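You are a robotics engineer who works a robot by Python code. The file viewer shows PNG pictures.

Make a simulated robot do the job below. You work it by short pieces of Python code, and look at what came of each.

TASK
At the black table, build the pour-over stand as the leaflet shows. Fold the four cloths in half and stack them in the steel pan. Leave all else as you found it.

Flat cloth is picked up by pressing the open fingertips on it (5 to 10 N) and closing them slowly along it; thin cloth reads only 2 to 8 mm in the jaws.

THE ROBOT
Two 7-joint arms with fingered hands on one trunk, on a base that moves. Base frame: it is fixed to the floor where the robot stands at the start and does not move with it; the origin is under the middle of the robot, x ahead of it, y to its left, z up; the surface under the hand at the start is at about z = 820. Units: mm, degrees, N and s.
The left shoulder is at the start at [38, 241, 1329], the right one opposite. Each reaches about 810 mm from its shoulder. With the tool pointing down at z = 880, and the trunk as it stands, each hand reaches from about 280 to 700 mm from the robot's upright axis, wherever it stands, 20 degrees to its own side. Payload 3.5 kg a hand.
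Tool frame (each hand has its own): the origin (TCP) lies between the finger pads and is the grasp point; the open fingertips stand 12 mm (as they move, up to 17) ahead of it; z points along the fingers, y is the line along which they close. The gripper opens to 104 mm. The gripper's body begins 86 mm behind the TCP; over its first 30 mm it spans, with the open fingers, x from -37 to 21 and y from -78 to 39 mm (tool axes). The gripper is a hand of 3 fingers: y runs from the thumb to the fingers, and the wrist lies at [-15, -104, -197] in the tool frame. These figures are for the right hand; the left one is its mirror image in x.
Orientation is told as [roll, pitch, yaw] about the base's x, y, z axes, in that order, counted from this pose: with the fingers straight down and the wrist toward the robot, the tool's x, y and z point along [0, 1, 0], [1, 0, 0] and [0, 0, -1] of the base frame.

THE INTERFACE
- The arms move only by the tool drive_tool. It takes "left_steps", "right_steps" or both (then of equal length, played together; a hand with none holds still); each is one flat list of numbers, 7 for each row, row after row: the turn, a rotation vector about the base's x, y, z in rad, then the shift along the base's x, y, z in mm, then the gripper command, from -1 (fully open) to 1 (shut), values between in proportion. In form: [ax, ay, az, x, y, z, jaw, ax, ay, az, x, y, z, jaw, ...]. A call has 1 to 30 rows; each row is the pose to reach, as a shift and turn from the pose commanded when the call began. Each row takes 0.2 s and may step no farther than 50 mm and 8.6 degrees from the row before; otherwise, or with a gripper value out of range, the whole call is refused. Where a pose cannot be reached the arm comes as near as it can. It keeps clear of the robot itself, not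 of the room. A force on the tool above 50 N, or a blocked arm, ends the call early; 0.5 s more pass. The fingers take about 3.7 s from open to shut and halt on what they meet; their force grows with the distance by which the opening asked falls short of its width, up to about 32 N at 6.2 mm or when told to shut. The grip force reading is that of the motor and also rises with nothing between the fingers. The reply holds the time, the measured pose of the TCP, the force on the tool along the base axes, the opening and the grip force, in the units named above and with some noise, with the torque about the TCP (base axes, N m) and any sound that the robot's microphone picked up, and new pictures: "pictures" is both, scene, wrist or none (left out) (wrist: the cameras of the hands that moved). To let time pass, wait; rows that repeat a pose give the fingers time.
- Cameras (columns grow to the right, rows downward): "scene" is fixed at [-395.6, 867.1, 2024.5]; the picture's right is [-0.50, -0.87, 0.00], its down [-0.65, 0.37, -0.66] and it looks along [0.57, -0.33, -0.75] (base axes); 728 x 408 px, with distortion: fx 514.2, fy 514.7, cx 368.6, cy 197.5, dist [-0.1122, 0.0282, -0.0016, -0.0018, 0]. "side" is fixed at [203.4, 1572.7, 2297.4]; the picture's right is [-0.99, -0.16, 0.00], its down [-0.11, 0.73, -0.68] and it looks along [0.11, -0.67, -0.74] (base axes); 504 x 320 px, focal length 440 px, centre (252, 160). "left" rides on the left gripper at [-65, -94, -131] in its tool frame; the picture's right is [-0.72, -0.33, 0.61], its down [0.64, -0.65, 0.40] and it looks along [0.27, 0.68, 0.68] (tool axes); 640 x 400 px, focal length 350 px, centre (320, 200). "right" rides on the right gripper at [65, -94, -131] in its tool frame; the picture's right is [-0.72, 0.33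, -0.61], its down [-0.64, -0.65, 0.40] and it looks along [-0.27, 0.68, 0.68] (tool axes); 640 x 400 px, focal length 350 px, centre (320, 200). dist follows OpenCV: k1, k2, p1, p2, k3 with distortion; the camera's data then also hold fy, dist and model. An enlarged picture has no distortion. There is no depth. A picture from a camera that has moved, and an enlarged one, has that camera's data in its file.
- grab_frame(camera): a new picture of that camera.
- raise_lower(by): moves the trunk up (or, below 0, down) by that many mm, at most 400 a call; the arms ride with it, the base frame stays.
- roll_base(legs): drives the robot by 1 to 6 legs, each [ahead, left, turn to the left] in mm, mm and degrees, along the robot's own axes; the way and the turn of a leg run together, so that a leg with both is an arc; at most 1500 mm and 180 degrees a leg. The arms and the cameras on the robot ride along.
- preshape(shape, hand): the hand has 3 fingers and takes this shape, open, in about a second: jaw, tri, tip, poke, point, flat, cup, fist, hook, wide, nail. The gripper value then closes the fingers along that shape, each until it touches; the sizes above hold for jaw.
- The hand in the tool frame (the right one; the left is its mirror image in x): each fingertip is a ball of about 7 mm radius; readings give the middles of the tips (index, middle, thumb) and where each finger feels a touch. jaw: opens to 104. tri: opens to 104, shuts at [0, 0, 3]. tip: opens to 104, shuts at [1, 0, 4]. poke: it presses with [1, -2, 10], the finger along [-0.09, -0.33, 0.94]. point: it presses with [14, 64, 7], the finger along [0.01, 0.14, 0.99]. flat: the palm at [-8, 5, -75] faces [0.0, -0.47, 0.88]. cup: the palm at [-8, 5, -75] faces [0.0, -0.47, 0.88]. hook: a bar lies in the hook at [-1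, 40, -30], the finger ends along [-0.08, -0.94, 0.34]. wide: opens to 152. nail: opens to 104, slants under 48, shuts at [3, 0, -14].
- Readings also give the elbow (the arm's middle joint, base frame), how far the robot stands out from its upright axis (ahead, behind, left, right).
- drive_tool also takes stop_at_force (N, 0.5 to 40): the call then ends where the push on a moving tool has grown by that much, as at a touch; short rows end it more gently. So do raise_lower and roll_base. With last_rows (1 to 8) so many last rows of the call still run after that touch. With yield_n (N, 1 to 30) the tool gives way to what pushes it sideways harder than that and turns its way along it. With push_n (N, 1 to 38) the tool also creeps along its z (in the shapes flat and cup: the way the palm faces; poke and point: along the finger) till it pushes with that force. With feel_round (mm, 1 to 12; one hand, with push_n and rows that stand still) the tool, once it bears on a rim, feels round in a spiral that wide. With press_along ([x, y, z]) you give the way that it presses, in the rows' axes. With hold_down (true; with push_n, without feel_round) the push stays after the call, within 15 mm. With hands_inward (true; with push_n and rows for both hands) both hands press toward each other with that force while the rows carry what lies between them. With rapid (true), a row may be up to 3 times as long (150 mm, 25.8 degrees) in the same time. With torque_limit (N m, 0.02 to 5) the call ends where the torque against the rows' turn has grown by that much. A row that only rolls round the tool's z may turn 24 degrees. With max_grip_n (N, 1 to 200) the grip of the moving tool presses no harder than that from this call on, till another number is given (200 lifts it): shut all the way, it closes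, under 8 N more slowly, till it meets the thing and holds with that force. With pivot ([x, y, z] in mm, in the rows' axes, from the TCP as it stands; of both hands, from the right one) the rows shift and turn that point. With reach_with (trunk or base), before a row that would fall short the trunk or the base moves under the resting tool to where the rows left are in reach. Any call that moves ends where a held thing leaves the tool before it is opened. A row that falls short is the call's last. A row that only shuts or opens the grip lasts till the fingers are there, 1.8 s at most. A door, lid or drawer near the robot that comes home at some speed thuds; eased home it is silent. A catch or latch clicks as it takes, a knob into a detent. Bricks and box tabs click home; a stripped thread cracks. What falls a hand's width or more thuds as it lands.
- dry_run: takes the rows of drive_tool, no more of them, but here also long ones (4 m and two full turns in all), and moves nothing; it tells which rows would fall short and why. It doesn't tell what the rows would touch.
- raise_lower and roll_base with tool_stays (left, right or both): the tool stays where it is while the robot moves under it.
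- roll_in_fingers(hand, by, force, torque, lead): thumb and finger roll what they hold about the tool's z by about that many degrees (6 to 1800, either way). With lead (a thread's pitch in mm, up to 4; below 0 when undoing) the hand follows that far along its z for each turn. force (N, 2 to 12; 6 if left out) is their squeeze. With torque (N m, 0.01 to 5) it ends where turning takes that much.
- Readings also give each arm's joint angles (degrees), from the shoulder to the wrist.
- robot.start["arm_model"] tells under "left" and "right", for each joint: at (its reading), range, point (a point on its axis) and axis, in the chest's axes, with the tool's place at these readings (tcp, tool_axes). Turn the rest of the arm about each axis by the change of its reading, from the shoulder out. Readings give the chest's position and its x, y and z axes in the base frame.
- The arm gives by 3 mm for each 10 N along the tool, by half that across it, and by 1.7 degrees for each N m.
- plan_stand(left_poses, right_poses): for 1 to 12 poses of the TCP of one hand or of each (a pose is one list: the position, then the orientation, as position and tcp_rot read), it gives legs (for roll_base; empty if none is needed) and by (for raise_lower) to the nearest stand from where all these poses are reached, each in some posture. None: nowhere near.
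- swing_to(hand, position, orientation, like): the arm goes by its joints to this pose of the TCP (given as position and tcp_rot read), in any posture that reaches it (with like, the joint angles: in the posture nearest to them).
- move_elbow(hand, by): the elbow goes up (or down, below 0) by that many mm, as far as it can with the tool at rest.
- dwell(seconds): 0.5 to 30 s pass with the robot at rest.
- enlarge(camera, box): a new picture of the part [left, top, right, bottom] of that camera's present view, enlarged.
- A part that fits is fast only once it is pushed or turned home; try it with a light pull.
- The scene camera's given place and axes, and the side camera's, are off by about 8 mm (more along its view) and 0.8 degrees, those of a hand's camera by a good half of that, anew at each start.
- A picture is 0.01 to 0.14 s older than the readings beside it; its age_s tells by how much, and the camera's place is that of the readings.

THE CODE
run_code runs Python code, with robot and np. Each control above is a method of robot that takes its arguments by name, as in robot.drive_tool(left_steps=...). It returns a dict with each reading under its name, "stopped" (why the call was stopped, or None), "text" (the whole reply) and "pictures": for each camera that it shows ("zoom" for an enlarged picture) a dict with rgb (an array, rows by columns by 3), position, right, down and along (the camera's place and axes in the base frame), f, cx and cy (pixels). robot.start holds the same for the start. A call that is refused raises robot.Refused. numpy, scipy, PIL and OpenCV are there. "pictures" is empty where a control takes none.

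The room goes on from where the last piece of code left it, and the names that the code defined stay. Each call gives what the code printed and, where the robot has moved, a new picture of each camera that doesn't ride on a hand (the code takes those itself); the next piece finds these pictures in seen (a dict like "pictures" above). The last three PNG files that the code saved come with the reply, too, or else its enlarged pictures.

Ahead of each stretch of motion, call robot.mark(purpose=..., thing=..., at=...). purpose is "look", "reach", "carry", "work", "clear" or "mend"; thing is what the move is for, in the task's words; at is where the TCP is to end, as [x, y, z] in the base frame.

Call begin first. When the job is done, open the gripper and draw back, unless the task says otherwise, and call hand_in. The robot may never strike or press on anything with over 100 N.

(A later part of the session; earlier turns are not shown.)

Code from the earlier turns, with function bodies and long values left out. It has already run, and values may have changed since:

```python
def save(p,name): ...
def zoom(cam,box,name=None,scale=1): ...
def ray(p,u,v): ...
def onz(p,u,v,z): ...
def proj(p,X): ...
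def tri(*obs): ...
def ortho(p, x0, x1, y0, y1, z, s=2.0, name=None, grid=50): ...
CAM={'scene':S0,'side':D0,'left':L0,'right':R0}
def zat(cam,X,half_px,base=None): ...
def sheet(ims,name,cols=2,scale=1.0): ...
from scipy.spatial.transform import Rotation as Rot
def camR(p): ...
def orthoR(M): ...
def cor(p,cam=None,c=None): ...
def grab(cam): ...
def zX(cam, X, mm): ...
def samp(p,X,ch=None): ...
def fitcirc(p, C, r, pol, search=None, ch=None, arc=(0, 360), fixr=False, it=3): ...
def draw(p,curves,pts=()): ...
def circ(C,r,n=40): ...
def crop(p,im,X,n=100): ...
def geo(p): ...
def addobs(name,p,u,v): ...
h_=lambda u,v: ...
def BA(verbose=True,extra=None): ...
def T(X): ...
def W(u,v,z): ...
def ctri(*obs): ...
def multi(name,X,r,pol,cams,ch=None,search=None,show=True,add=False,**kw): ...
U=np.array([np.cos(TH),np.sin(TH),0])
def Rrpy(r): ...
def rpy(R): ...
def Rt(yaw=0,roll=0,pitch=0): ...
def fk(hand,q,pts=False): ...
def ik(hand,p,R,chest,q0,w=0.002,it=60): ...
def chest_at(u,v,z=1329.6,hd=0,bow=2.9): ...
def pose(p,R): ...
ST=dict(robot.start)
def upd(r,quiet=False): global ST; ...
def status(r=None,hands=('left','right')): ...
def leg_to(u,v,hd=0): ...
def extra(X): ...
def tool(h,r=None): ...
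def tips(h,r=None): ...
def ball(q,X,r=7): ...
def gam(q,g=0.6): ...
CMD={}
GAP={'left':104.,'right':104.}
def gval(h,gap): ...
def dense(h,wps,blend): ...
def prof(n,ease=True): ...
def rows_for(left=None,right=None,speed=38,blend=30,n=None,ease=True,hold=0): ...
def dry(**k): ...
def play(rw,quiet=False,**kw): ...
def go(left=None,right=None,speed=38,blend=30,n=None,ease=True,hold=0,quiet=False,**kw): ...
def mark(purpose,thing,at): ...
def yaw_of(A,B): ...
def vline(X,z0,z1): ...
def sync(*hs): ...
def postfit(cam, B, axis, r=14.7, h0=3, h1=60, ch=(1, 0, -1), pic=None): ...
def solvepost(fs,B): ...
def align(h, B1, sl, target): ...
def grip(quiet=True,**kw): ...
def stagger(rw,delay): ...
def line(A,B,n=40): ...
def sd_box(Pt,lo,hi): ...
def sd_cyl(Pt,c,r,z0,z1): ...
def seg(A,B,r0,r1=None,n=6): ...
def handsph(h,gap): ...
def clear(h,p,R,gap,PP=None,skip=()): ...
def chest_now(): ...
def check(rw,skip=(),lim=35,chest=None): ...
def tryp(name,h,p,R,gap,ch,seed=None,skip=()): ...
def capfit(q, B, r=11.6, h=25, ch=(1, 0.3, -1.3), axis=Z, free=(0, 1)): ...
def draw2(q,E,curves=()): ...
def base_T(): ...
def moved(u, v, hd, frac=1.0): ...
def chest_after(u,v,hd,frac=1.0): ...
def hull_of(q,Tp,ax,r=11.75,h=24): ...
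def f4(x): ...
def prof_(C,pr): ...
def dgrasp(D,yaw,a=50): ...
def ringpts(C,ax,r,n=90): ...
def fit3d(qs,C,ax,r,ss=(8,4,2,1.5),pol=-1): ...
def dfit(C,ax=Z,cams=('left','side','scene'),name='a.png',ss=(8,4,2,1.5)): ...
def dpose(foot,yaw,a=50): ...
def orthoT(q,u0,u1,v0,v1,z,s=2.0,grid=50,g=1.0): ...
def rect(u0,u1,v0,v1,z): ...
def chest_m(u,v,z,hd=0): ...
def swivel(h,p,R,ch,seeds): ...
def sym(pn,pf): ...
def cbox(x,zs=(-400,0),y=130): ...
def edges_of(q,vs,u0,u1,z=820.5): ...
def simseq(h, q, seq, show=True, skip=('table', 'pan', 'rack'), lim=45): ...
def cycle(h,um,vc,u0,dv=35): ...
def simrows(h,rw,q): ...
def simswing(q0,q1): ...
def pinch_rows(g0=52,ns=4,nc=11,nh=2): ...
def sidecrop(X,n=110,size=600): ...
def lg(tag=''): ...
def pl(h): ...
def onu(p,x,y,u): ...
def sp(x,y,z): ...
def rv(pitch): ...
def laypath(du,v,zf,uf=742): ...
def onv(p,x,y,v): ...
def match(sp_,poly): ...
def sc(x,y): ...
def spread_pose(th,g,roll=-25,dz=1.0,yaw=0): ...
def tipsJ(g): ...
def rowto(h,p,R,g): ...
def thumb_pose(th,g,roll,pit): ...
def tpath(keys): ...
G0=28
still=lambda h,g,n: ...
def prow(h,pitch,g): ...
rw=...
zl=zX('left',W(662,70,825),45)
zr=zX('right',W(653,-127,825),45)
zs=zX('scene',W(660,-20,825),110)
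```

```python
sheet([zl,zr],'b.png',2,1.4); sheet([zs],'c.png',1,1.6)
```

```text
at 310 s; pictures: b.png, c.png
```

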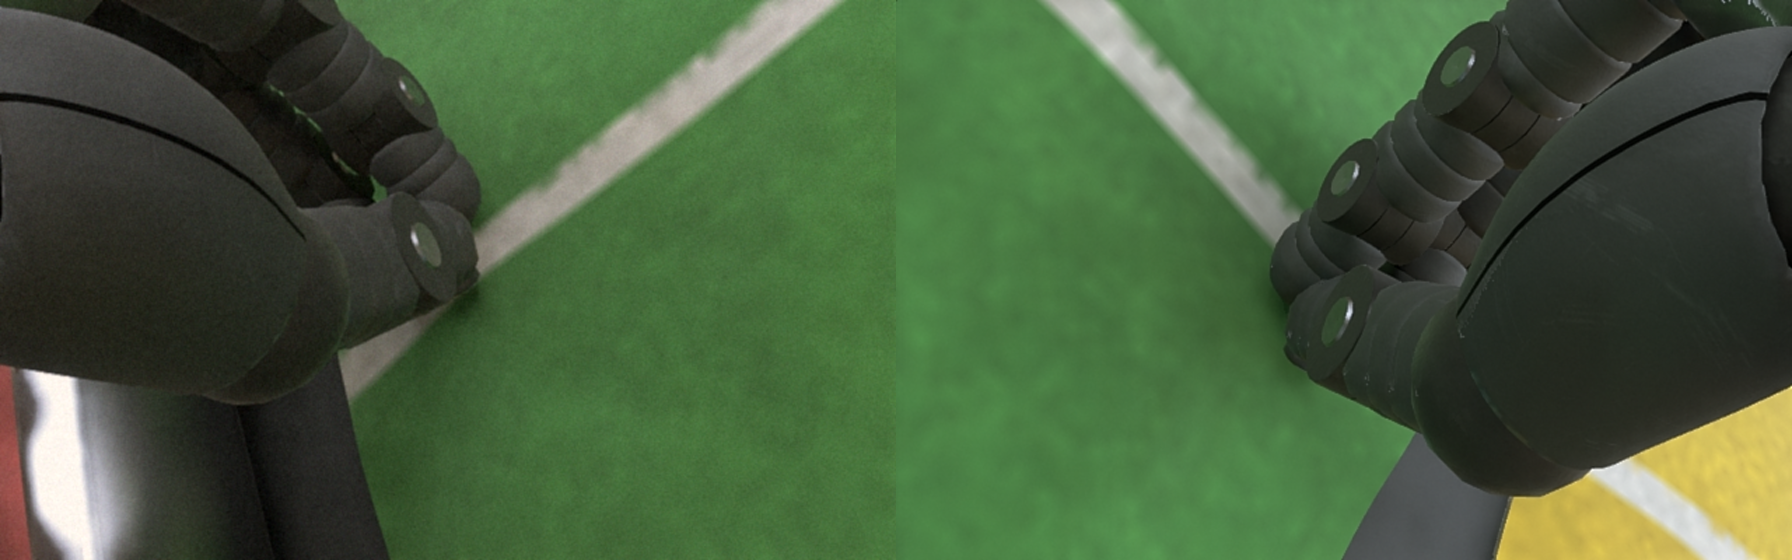

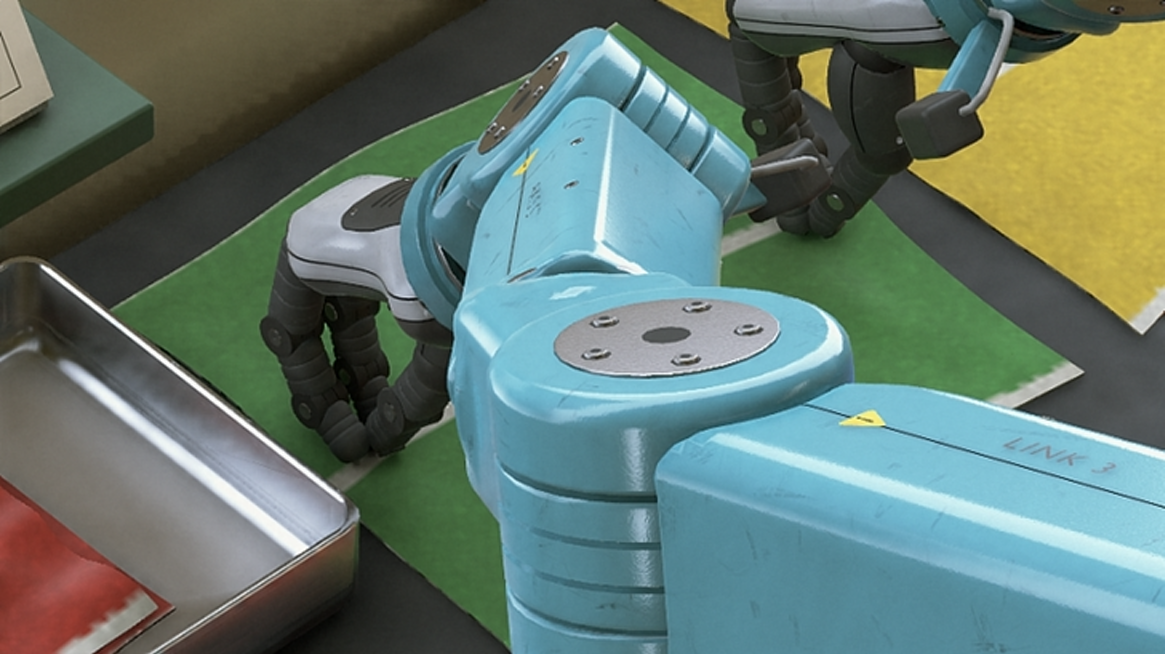

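```python
G0=54
mark('mend','green cloth',W(663,71,832))
PL,PR=-0.3,-0.9
go(left=[(W(663,70,841),Rt(0,0,PL),0)],right=[(W(653.5,-127,840),Rt(0,0,PR),0)],n=2,quiet=True)
grip(left=G0,right=G0)
go(left=[(W(663,70,835),Rt(0,0,PL),G0)],right=[(W(653.5,-127,834),Rt(0,0,PR),G0)],n=2,quiet=True); pl('left'); pl('right')
play({h:still(h,G0,4) for h in ('left','right')},push_n=8); pl('left'); pl('right')
print([l for l in ST['text'].split('\n') if 'touch' in l or 'mean' in l])
```

```text
grip {'left': (52.6, 0.0, None), 'right': (52.6, 0.0, None)} t 312.0
left gap 52.9 gf 0.1 tips [[-6.1, 34.1, 3.8], [10.7, 34.3, 3.7], [-0.1, -34.4, 2.7]] world [[697.0167809604842, 64.12713754460668, 831.8595214850067], [697.1872843021323, 80.92746071727431, 831.9598703983712], [628.5045977947312, 70.00757024432677, 832.8399648165472]] F [-0.1  0.3  0.2] tq [-39.2   7.8 -20. ]
right gap 52.6 gf 0.0 tips [[5.2, 33.7, 4.1], [-11.0, 34.1, 4.1], [-1.5, -35.8, 3.6]] world [[688.0222901832344, -121.28639215686889, 830.4565513147277], [688.506362770025, -137.4840549298615, 830.4938932901381], [618.5645988246483, -128.34928406414713, 829.3913428649355]] F [-0.1 -0.6 -0.3] tq [ 94.1 -39.2  30. ]
  cmd offset left [-0.6  0.2 -4.8]
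  cmd offset right [ 0.1  0.3 -4.5]
t=314.4 stopped: None base [36.0, 7.2, 11.1] chest [64.5, 12.9, 1258.9]
  left T [663.4  70.2 832.5] rpy [ 0.1 -0.4  0.2] F [-0.7  0.9  8.7] gap 54.0 gf 0.1 elb [ 367.9  253.8 1142. ] q [  74.    8. -101.   52.   42.  -47.   70.]
  right T [ 653.9 -126.9  831.1] rpy [ 0.1 -0.7  0.1] F [-0.6 -1.4  7.6] gap 53.6 gf 0.0 elb [ 324.2 -301.4 1078. ] q [ 56.  16. -64.  63.  23. -56.  50.]
  ! left joints allow a turn about the tool's z of: [20.0, -30.0] | right joints allow a turn about the tool's z of: [50.0, -60.0]
left gap 54.0 gf 0.1 tips [[-6.1, 34.1, 3.8], [10.7, 34.3, 3.7], [-0.1, -34.4, 2.7]] world [[697.5563420041401, 64.19348930148863, 828.9275131234842], [697.6967908460127, 80.99388179248419, 829.0582275883119], [629.029739006116, 69.95239290324184, 829.5597400264961]] F [-0.7  0.9  8.7] tq [37.3 33.3 20. ]
right gap 53.6 gf 0.0 tips [[5.2, 33.7, 4.1], [-11.0, 34.1, 4.1], [0.0, -34.7, 3.1]] world [[687.6507489150663, -121.62541204232258, 827.421100186909], [688.0793381570637, -137.8246640122219, 827.3977147778377], [619.2529304556354, -126.94653420789085, 827.576306146286]] F [-0.6 -1.4  7.6] tq [ 56.8 284.4  50. ]
['left_mean force: [-0.3, 0.55, 6.67]', 'right_mean force: [-0.11, -1.07, 6.26]']
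at 314 s; pictures: scene, side
```

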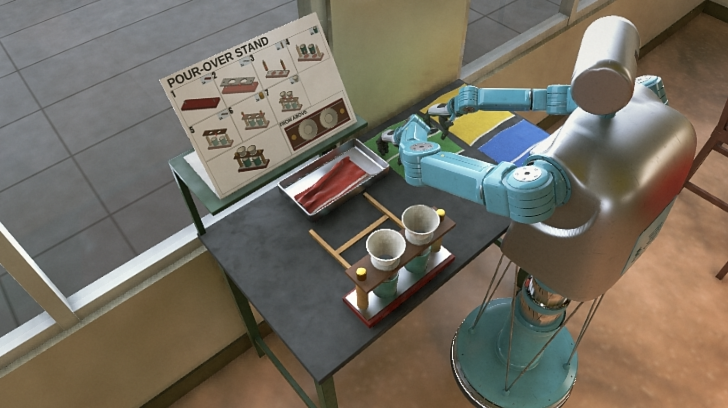

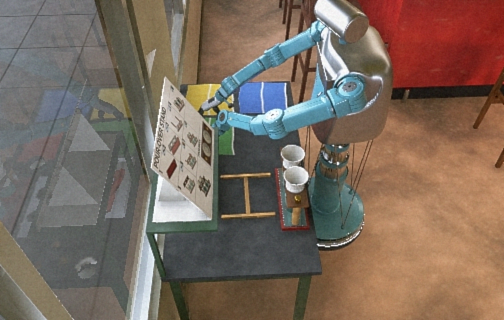

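```python
def pinch_rows(h,p0,p1,g0,shift=27,n=10,pre=2,post=2):
    rows=[prow(h,p0,g0) for _ in range(pre)]
    for i in range(1,n+1):
        r_=prow(h,p0+(p1-p0)*i/n,0); r_[3:6]=U*shift*i/n; rows.append(r_)
    return np.array(rows+[rows[-1]]*post)
mark('work','green cloth',W(690,70,832))
play({'left':pinch_rows('left',-0.4,0.3,G0),'right':pinch_rows('right',-0.1,0.0,G0)},push_n=8,max_grip_n=22); pl('left'); pl('right')
for c in ('left','right','scene'): grab(c)
zl=zX('left',W(685,70,825),50); zr=zX('right',W(676,-127,825),50); zs=zX('scene',W(675,-20,825),110)
sheet([zl,zr],'b.png',2,1.4); sheet([zs],'c.png',1,1.6)
```

```text
cmd offset left [ 0.9  0.8 -2.6]
  cmd offset right [ 1. -2. -4.]
t=317.7 stopped: None base [35.9, 7.2, 11.1] chest [64.4, 13.1, 1258.8]
  left T [689.   69.5 830.3] rpy [-0.1  0.4 -0.4] F [-2.3 -0.7  4.4] gap 5.4 gf 22.2 elb [ 365.1  214.6 1138. ] q [ 73.   0. -98.  34.  51. -41.  56.]
  right T [ 680.  -125.   830.2] rpy [-0.2 -0.1  0.2] F [-5.   1.1  6.9] gap 2.2 gf 22.0 elb [ 338.2 -272.5 1091. ] q [ 59.  11. -63.  50.  26. -51.  45.]
  ! left joints allow a turn about the tool's z of: [20.0, -10.0] | right joints allow a turn about the tool's z of: [40.0, -30.0]
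left gap 5.4 gf 22.2 tips [[-4.7, -7.5, 0.2], [10.0, -5.1, -1.1], [1.2, -13.8, 1.2]] world [[681.449372742837, 64.89669128903219, 830.1605674741209], [683.9607922759569, 79.5817628178895, 831.4181230876062], [675.1838040137633, 70.83882334623382, 829.1942781199247]] F [-2.3 -0.7  4.4] tq [  9.8 100.   40. ]
right gap 2.2 gf 22.0 tips [[6.0, -7.9, -1.4], [-10.1, -8.3, 0.4], [0.2, -23.3, 2.4]] world [[672.0722296429188, -118.98776339987525, 831.5652573677299], [671.7314972336671, -135.09523599601482, 829.8207723463274], [656.6992357085684, -124.85469004602632, 827.758653996862]] F [-5.   1.1  6.9] tq [ 23.5 168.7 -20. ]
at 318 s; pictures: scene, side, b.png, c.png
```

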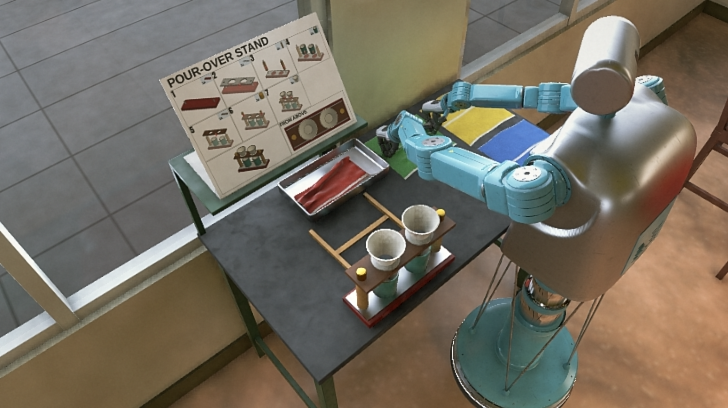

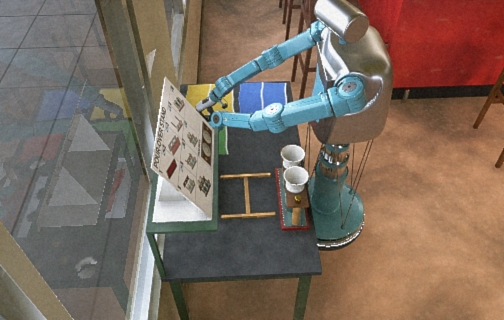

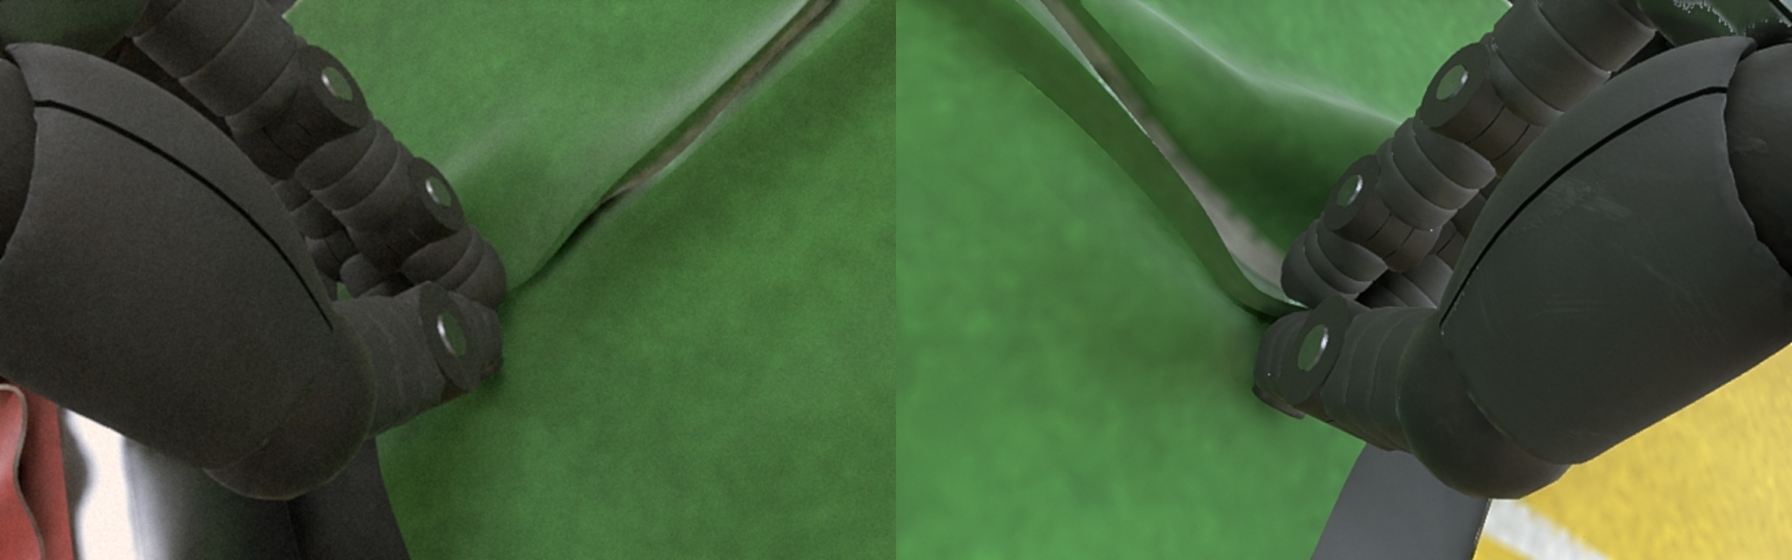

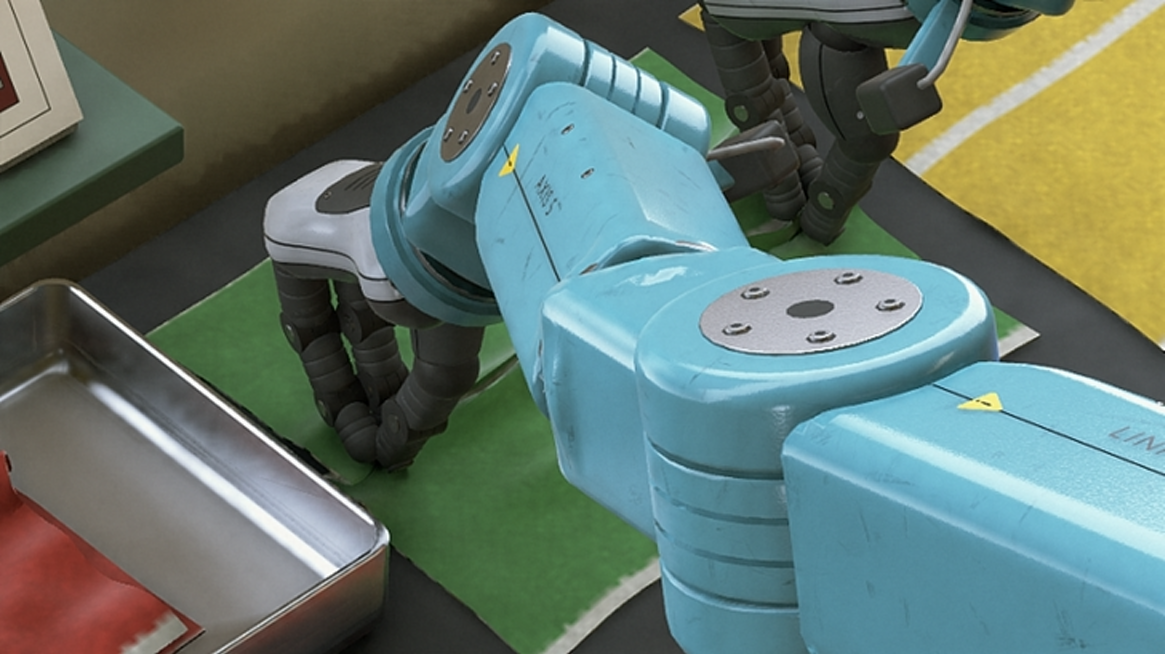

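```python
go(left=[(W(684,69,852),Rt(0,0,0),0)],right=[(W(678,-126,852),Rt(0,0,0),0)],speed=7); pl('left'); pl('right')
for c in ('left','right','scene'): grab(c)
zl=zX('left',W(678,65,835),55); zr=zX('right',W(668,-122,835),55); zs=zX('scene',W(675,70,825),40)
sheet([zl,zr],'b.png',2,1.4); sheet([zs],'c.png',1,1.6)
```

```text
t=319.3 stopped: stopped in row 4 (left hand): the held thing left the tool; the commanded pose is now the measured one base [36.0, 7.2, 11.1] chest [66.0, 13.2, 1258.8]
  left T [685.2  69.4 848.8] rpy [-0.1  0.4  0.1] F [ 0.2  0.3 -0.4] gap 0.7 gf 19.6 elb [ 370.4  236.  1149. ] q [ 75.   5. -98.  44.  48. -46.  61.]
  right T [ 678.4 -125.7  848.2] rpy [-0.1 -0.2 -0.3] F [ 0.  -0.4 -0.6] gap 0.0 gf 21.8 elb [ 338.  -283.7 1093. ] q [ 59.  13. -62.  56.  26. -55.  46.]
  ! left joints allow a turn about the tool's z of: [20.0, -30.0] | right joints allow a turn about the tool's z of: [40.0, -50.0] | stopped in row 4 (left hand): the held thing left the tool; the commanded pose is now the measured one
left gap 0.7 gf 19.6 tips [[-4.8, -4.9, 1.0], [9.8, -5.9, 1.0], [0.6, -12.4, 0.7]] world [[680.2801194304698, 64.57670398196433, 847.8426114398048], [679.2544856727161, 79.17491391154748, 847.8241115269341], [672.7729165253937, 69.96412502713648, 848.1855385808356]] F [ 0.2  0.3 -0.4] tq [-62.8  -7.9 -40. ]
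right gap 0.0 gf 21.8 tips [[4.7, -6.7, -0.1], [-9.6, -7.4, -0.3], [-0.6, -19.9, 1.5]] world [[671.7511526706571, -120.93609735770464, 848.2684088806321], [670.9755089507943, -135.23186123222226, 848.490921945136], [658.5292015114818, -126.16972389393788, 846.6315946506062]] F [ 0.  -0.4 -0.6] tq [ 74.5 -35.3  30. ]
at 319 s; pictures: scene, side, b.png, c.png
```

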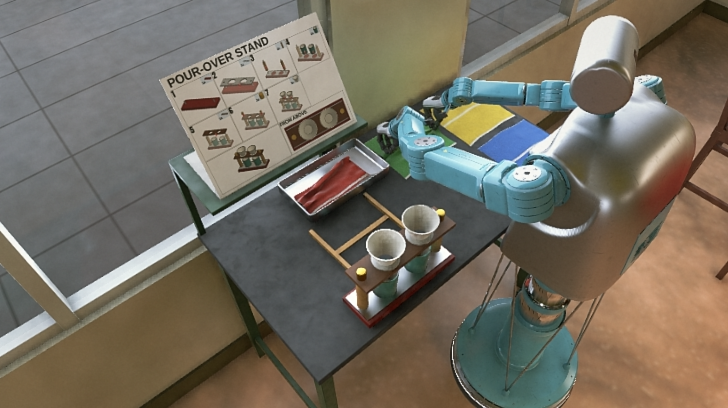

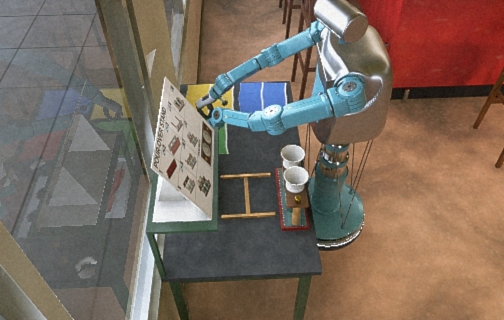

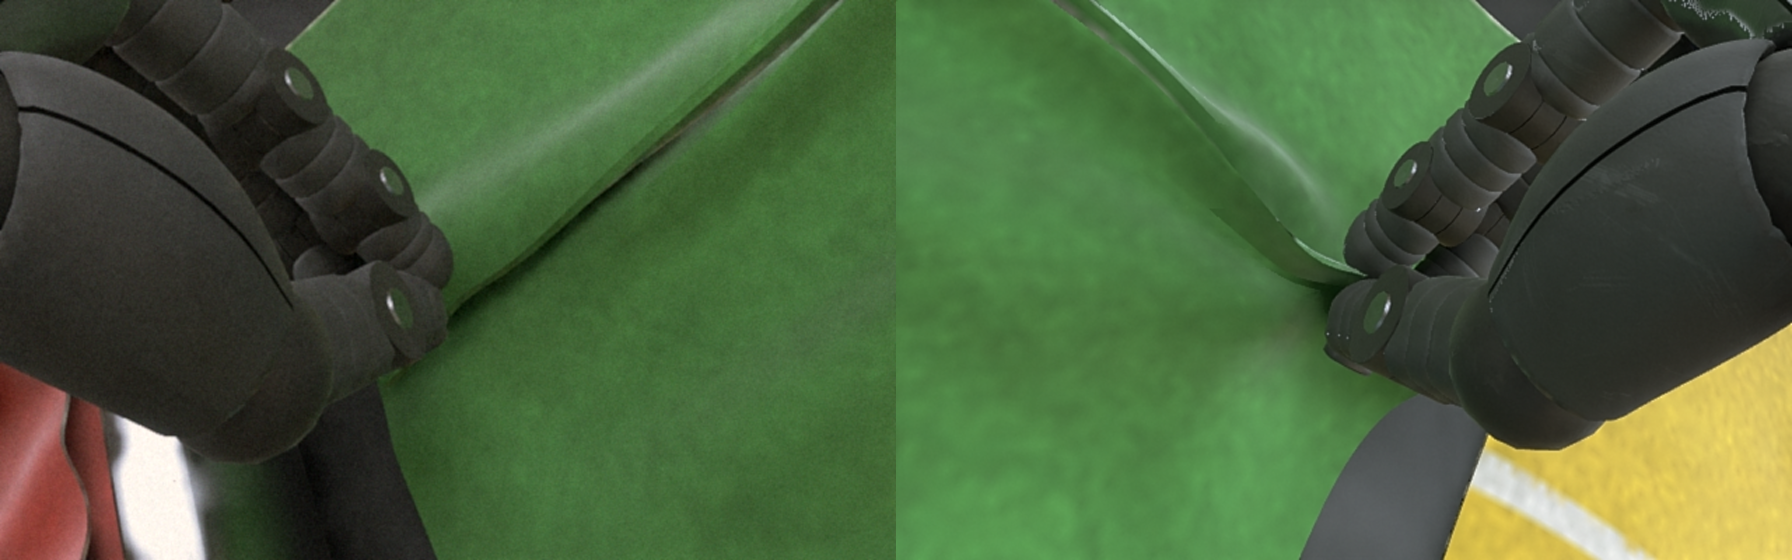

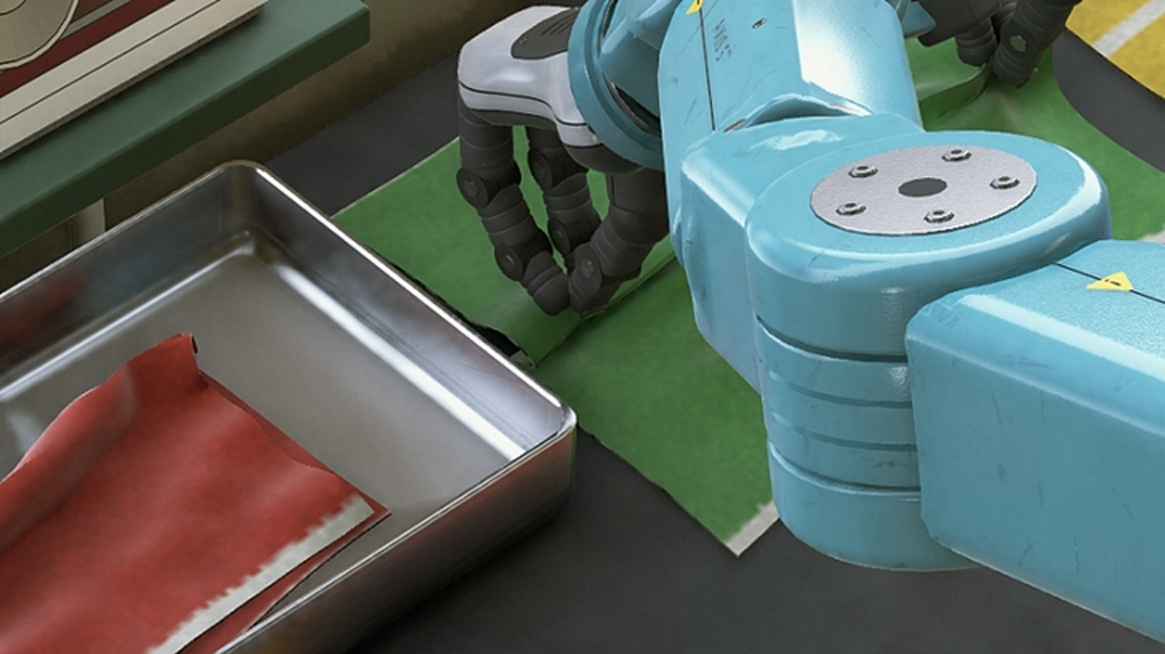

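```python
mark('mend','green cloth',W(682,62,862))
GAP['left']=0; GAP['right']=0
rw=rows_for(left=[(W(682,66,866),Rt(0,0,0),40)],right=[(W(694,-124,888),Rt(0,0,0),0)],n=7); rw['left'][:,6]=gval('left',40); check(rw,lim=30)
play(rw); pl('left')
for c in ('left','right','scene'): grab(c)
zl=zX('left',W(680,55,830),65); zs=zX('scene',W(675,70,825),40)
sheet([zl,CAM['right']],'b.png',2,1.4); sheet([zs],'c.png',1,1.6)
```

```text
check left 7 rows, ik err 0 {'table': (19, 0)} elbow [ 373.5  247.6 1158. ] q [ 77.   7. -98.  50.  47. -49.  64.]
check right 7 rows, ik err 0 {'table': (20, 0)} elbow [ 350.1 -281.5 1112. ] q [ 64.  13. -61.  55.  29. -59.  43.]
t=321.1 stopped: None base [36.0, 7.2, 11.1] chest [66.1, 13.3, 1258.8]
  left T [681.8  65.4 865.5] rpy [0.3 0.  0.1] F [0.3 0.8 0. ] gap 40.3 gf 0.0 elb [ 373.4  245.6 1157. ] q [ 77.   6. -97.  49.  47. -49.  64.]
  right T [ 694.5 -123.6  888.4] rpy [-0.2 -0.1 -0.3] F [-0.5 -0.3 -0.1] gap 0.0 gf 21.9 elb [ 349.9 -280.  1111. ] q [ 63.  12. -61.  55.  28. -59.  43.]
  ! left joints allow a turn about the tool's z of: [30.0, -30.0] | right joints allow a turn about the tool's z of: [40.0, -50.0]
left gap 40.3 gf 0.0 tips [[-6.0, 26.6, 4.4], [11.2, 26.6, 4.5], [0.0, -27.7, 3.4]] world [[708.4360368948609, 59.435591925634604, 861.0686445311228], [708.4060167446218, 76.63585355114365, 861.0587044797985], [654.1256569102974, 65.33549325459929, 862.1000466063588]] F [0.3 0.8 0. ] tq [-96.1  29.4 -60. ]
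at 321 s; pictures: scene, side, b.png, c.png
```

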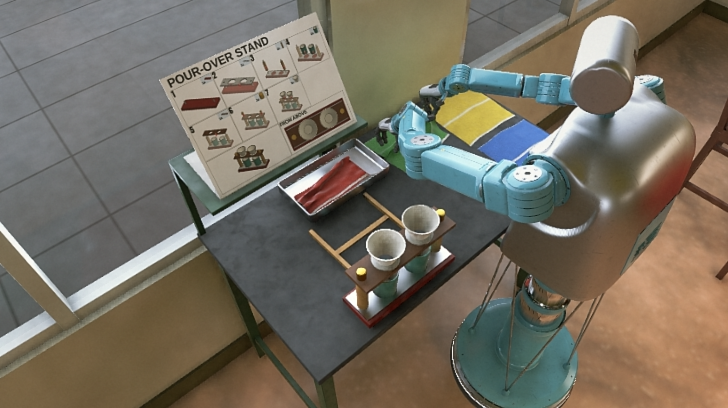

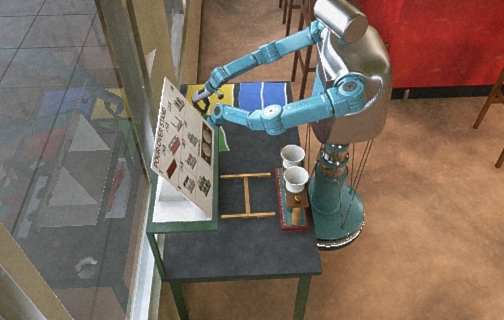

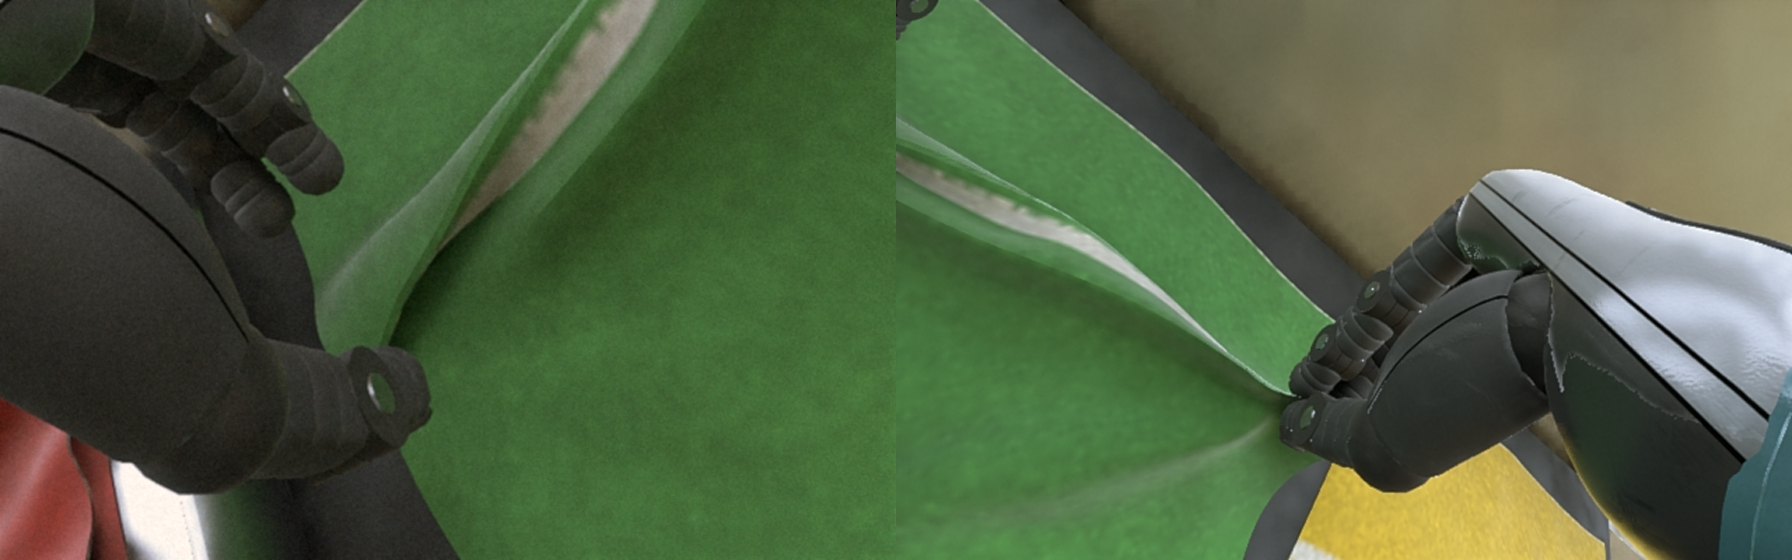

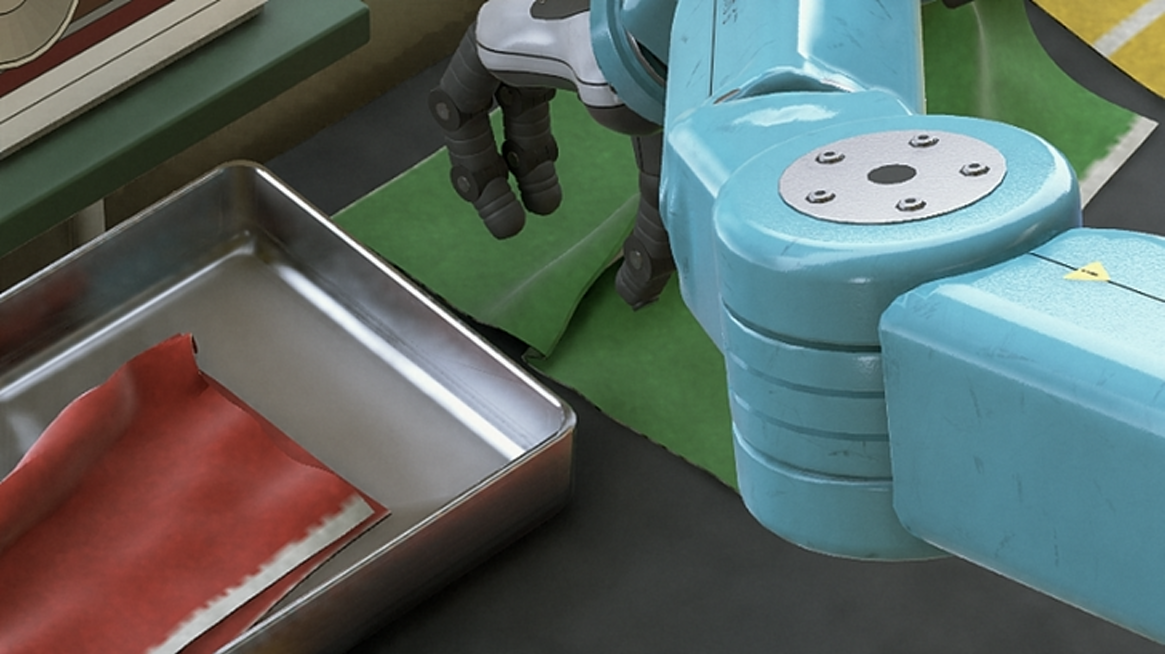

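```python
def matchc(qa,pts,sa,qb,poly,sb,ob=(0,0)):
    P=np.array(poly,float); P=np.vstack([np.linspace(P[i],P[i+1],40) for i in range(len(P)-1)])
    for s_ in pts:
        rs=[tri((qa,s_[0]/sa,s_[1]/sa),(qb,(x-ob[0])/sb,(y-ob[1])/sb)) for x,y in P]; X,e=min(rs,key=lambda t:t[1][0]); print(s_,T(X).round(),e)
matchc(zs,[(548,356),(562,330),(578,302),(600,272),(620,256)],1.6,zl,[(375,390),(390,345),(403,300),(420,270),(442,245),(470,200),(520,130),(600,20)],1.4)
z2=zX('left',W(678,55,835),35); z3=zX('scene',W(675,75,828),20)
sheet([gam(z2,0.7)],'b.png',1,2); sheet([gam(z3,0.7)[80:330,200:560]],'c.png',1,3.5)
```

```text
(548, 356) [674.  86. 822.] [0.0, 0.0]
(562, 330) [677.  77. 827.] [0.0, 0.0]
(578, 302) [678.  68. 834.] [0.0, 0.0]
(600, 272) [679.  58. 842.] [0.0, 0.0]
(620, 256) [672.  55. 852.] [0.0, 0.0]
at 321 s; pictures: b.png, c.png
```

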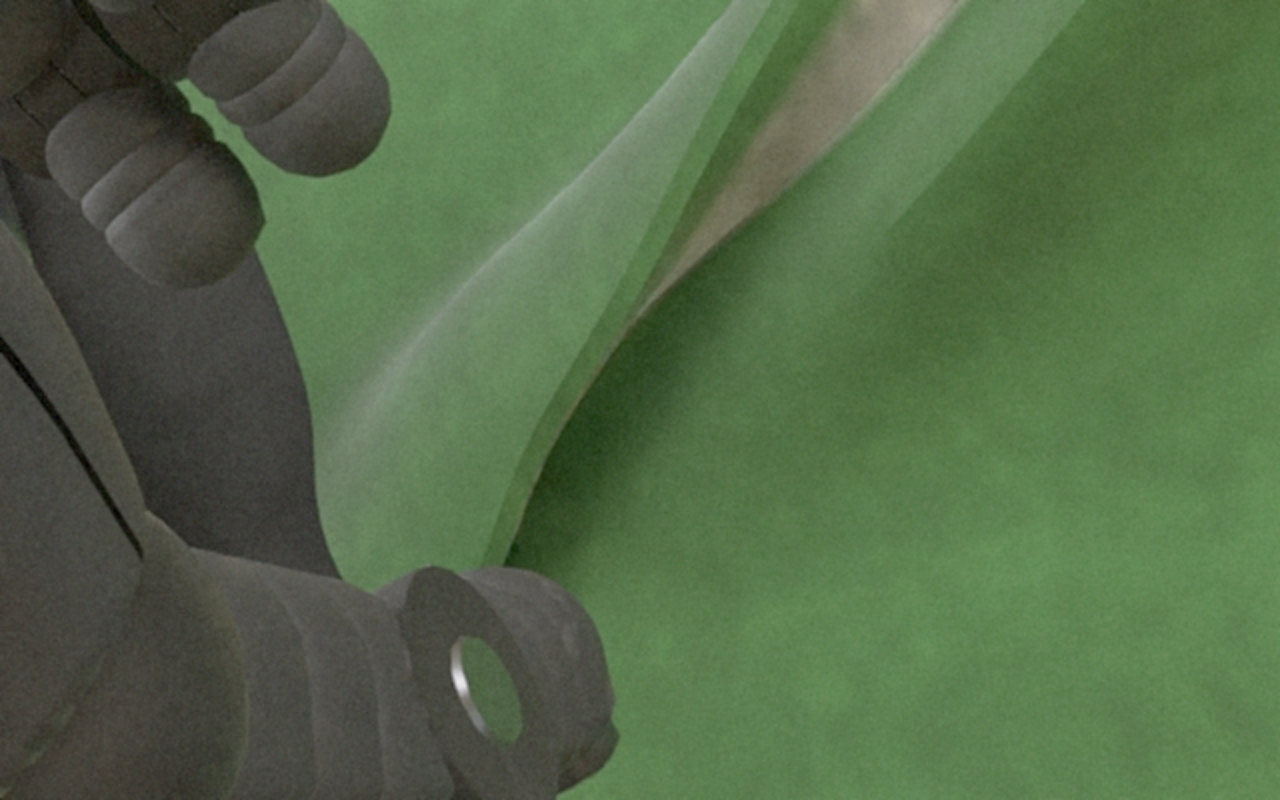

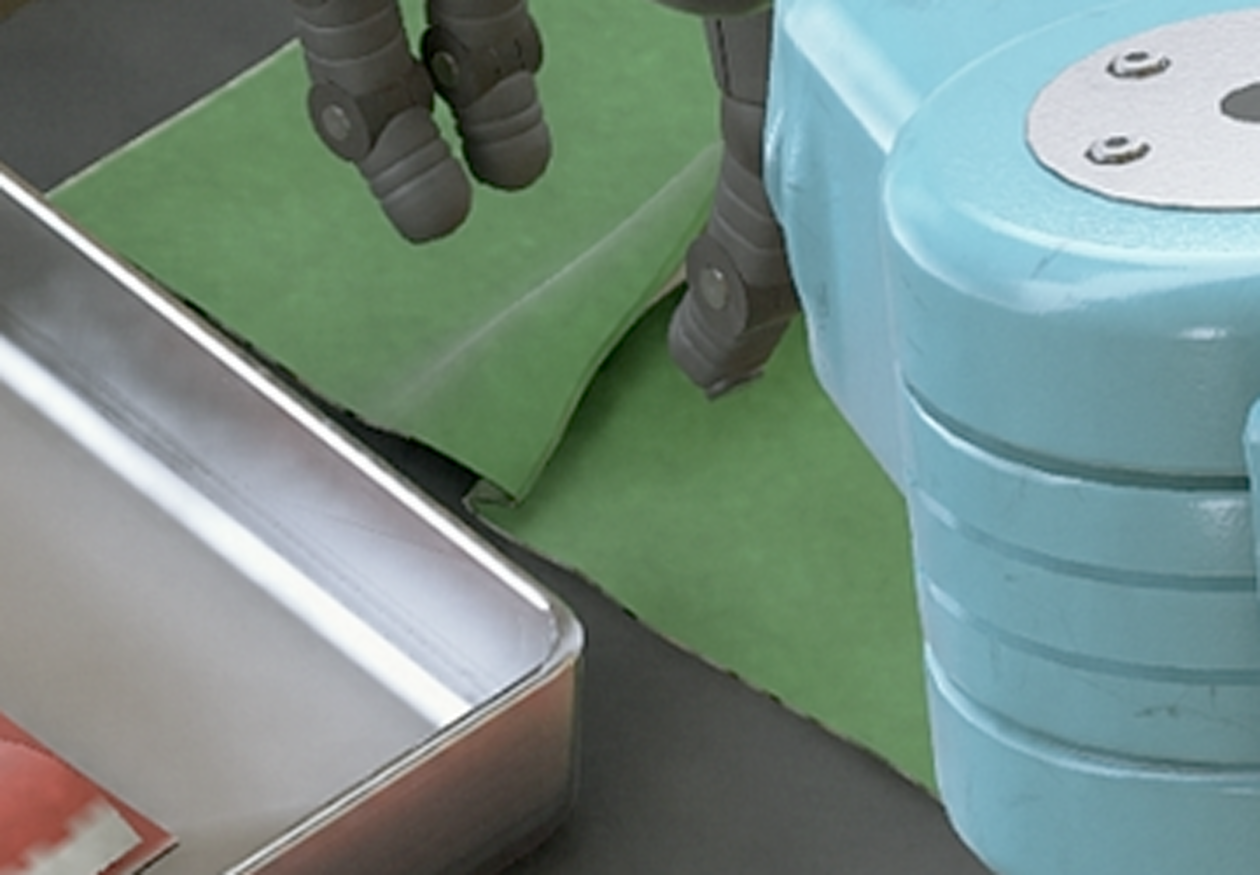

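```python
mark('reach','green cloth',W(685,52,834))
go(left=[(W(685,52,858),Rt(0,0,-1),40),(W(685,52,834.5),Rt(0,0,-1),40)],right=[(W(696,-121,897),Rt(0,0,0),0)],speed=10,blend=6); pl('left')
for c in ('left','right','scene'): grab(c)
z2=zX('left',W(683,50,830),40); z3=zX('scene',W(680,65,828),20)
sheet([gam(z2,0.7)],'b.png',1,2); sheet([gam(z3,0.7)[80:330,200:560]],'c.png',1,3.5)
```

```text
t=322.7 stopped: None base [36.0, 7.2, 11.1] chest [66.1, 13.2, 1258.8]
  left T [684.7  52.  833.9] rpy [ 0.2 -0.8  0.1] F [0.1 0.6 0.6] gap 40.3 gf 0.0 elb [ 364.5  211.7 1138. ] q [ 72.   0. -97.  38.  45. -44.  62.]
  right T [ 696.3 -120.1  897.4] rpy [-0.1 -0.1 -0.3] F [-0.6 -0.5 -0.1] gap 0.0 gf 21.5 elb [ 352.3 -278.4 1115. ] q [ 64.  12. -60.  56.  29. -60.  43.]
  ! left joints allow a turn about the tool's z of: [20.0, -20.0] | right joints allow a turn about the tool's z of: [40.0, -50.0]
left gap 40.3 gf 0.0 tips [[-6.0, 26.6, 4.4], [11.2, 26.6, 4.5], [0.0, -27.7, 3.4]] world [[711.321580806764, 46.014116199829346, 829.8509078281099], [711.2921186630068, 63.214335252994715, 829.8109515368448], [657.0022361383487, 51.915792890059414, 830.1135997349185]] F [0.1 0.6 0.6] tq [-64.7  84.3   0. ]
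at 323 s; pictures: scene, side, b.png, c.png
```

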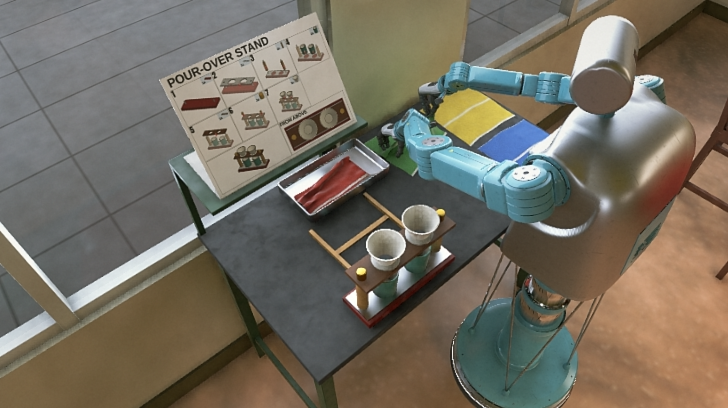

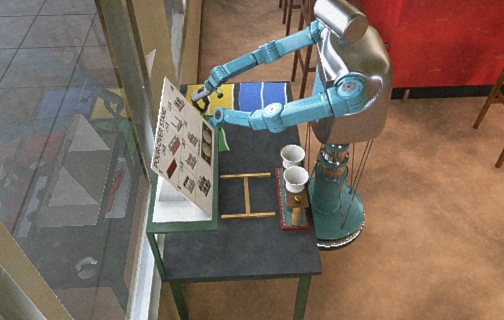

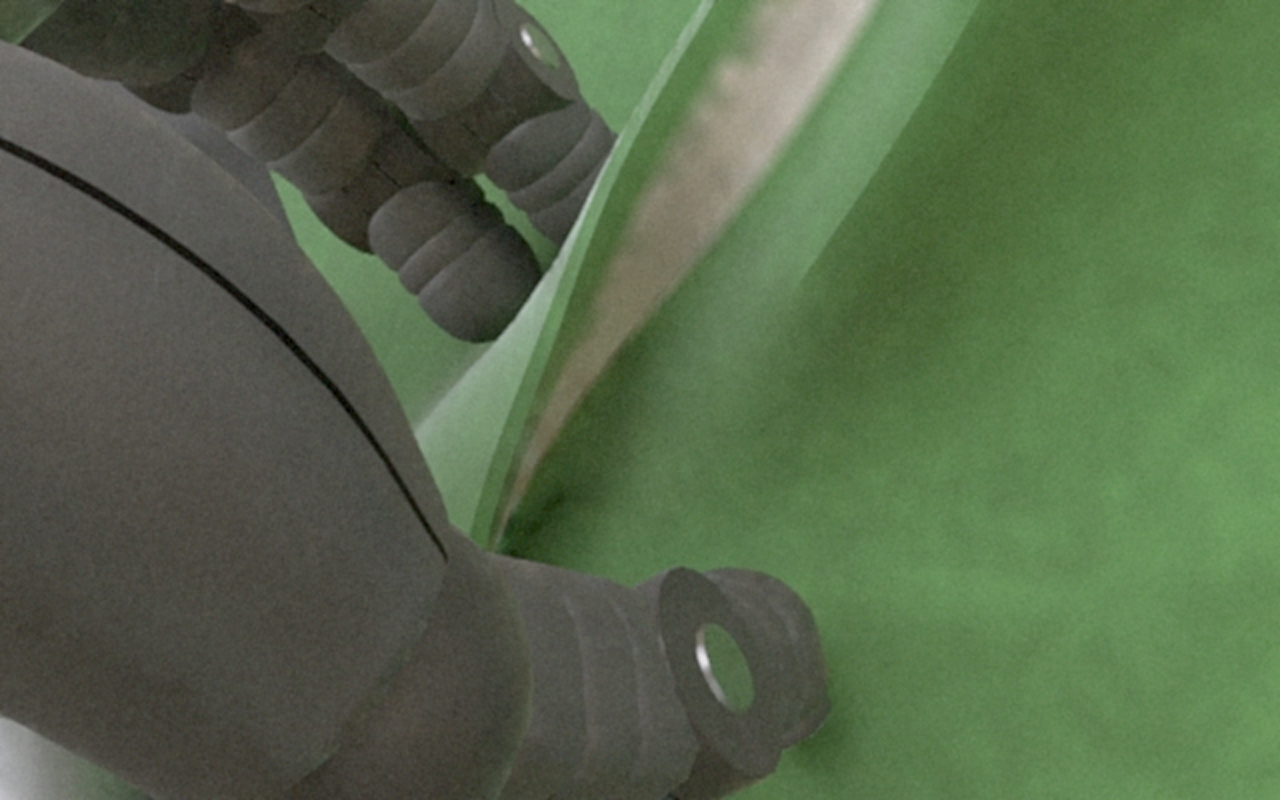

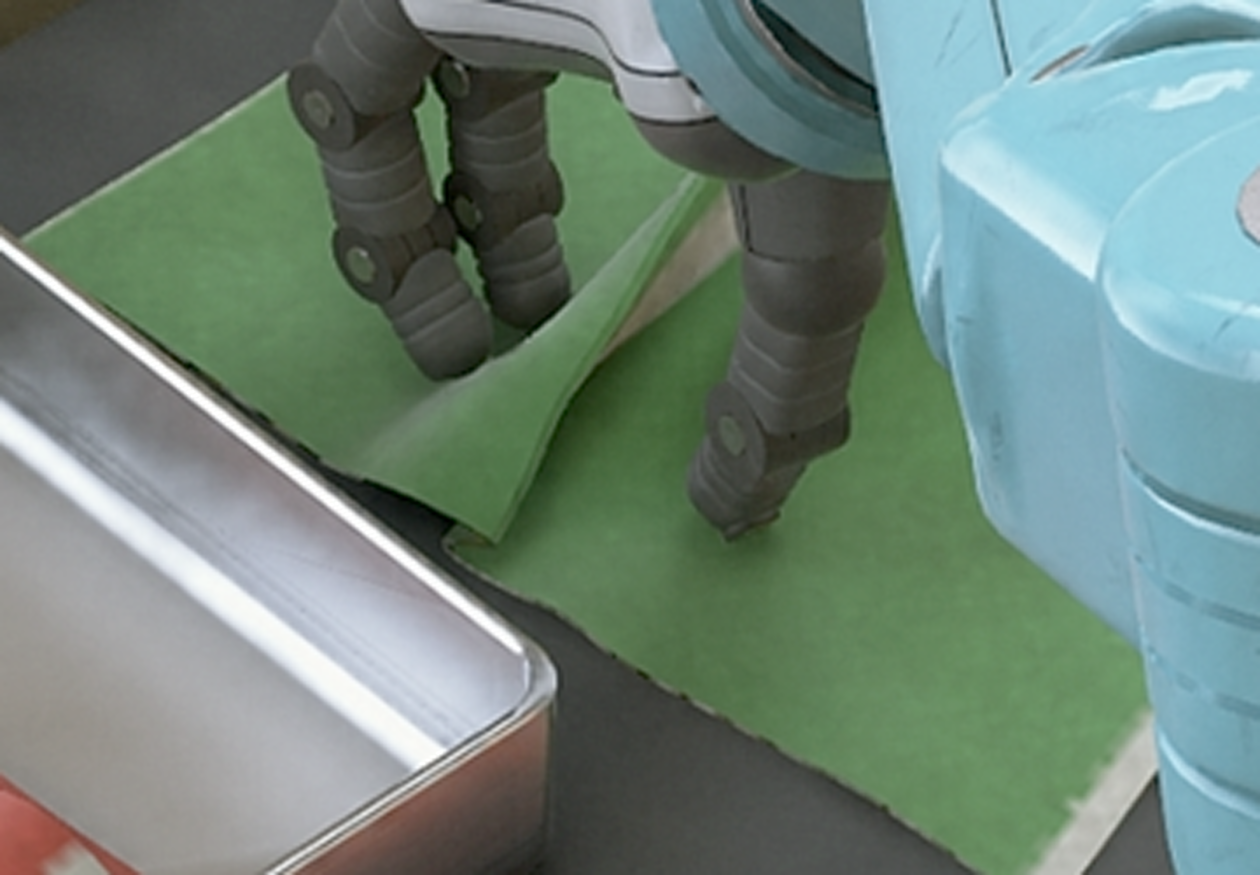

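```python
mark('work','green cloth',W(692,52,834))
rows=[[0,0,0,*(U*7*min(i/5,1)),1.0] for i in range(1,8)]
play({'left':np.array(rows)},max_grip_n=22); pl('left')
grab('left'); z1=zX('left',W(690,50,830),40)
go(left=[(W(690,56,860),Rt(0,0,-1),0)],speed=9); pl('left')
for c in ('left','right','scene'): grab(c)
z2=zX('left',W(690,55,850),50); z3=zX('scene',W(685,65,840),20)
sheet([gam(z1,0.7),gam(z2,0.7)],'b.png',2,1.4); sheet([gam(z3,0.7)[60:360,160:560]],'c.png',1,3)
```

```text
t=324.6 stopped: None base [36.0, 7.2, 11.1] chest [65.9, 13.2, 1258.8]
  left T [691.2  51.2 834.5] rpy [ 0.1 -0.8  0.1] F [-0.3 -0.   2. ] gap 0.0 gf 11.9 elb [ 363.   198.7 1138. ] q [ 72.  -2. -96.  32.  47. -42.  58.]
  ! left joints allow a turn about the tool's z of: [20.0, -10.0]
left gap 0.0 gf 11.9 tips [[-6.6, 3.9, 4.7], [10.9, 1.2, 4.5], [-0.4, -9.9, 4.7]] world [[695.2185695802493, 44.66245103253866, 829.8433997539161], [692.485075409482, 62.15733111415314, 830.0362223363845], [681.4089636610573, 50.83834869889606, 829.6615416463131]] F [-0.3 -0.   2. ] tq [-54.9  82.4  10. ]
t=326.2 stopped: None base [36.0, 7.2, 11.1] chest [66.1, 13.1, 1258.8]
  left T [689.8  55.6 859.3] rpy [ 0.2 -0.8  0.1] F [-0.2  0.5 -0.2] gap 0.0 gf 21.7 elb [ 370.4  225.8 1150. ] q [ 75.   3. -96.  43.  46. -47.  61.]
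  ! left joints allow a turn about the tool's z of: [20.0, -20.0]
left gap 0.0 gf 21.7 tips [[-7.2, 2.8, 4.0], [11.2, -1.3, 4.2], [-1.2, -8.7, 3.8]] world [[692.6385027495832, 48.439443677592145, 855.31437813555], [688.5086892338867, 66.83284984285623, 855.1213756350609], [681.1260857123519, 54.418625152052556, 855.3747342150651]] F [-0.2  0.5 -0.2] tq [-76.5 -25.5 -40. ]
at 326 s; pictures: scene, side, b.png, c.png
```

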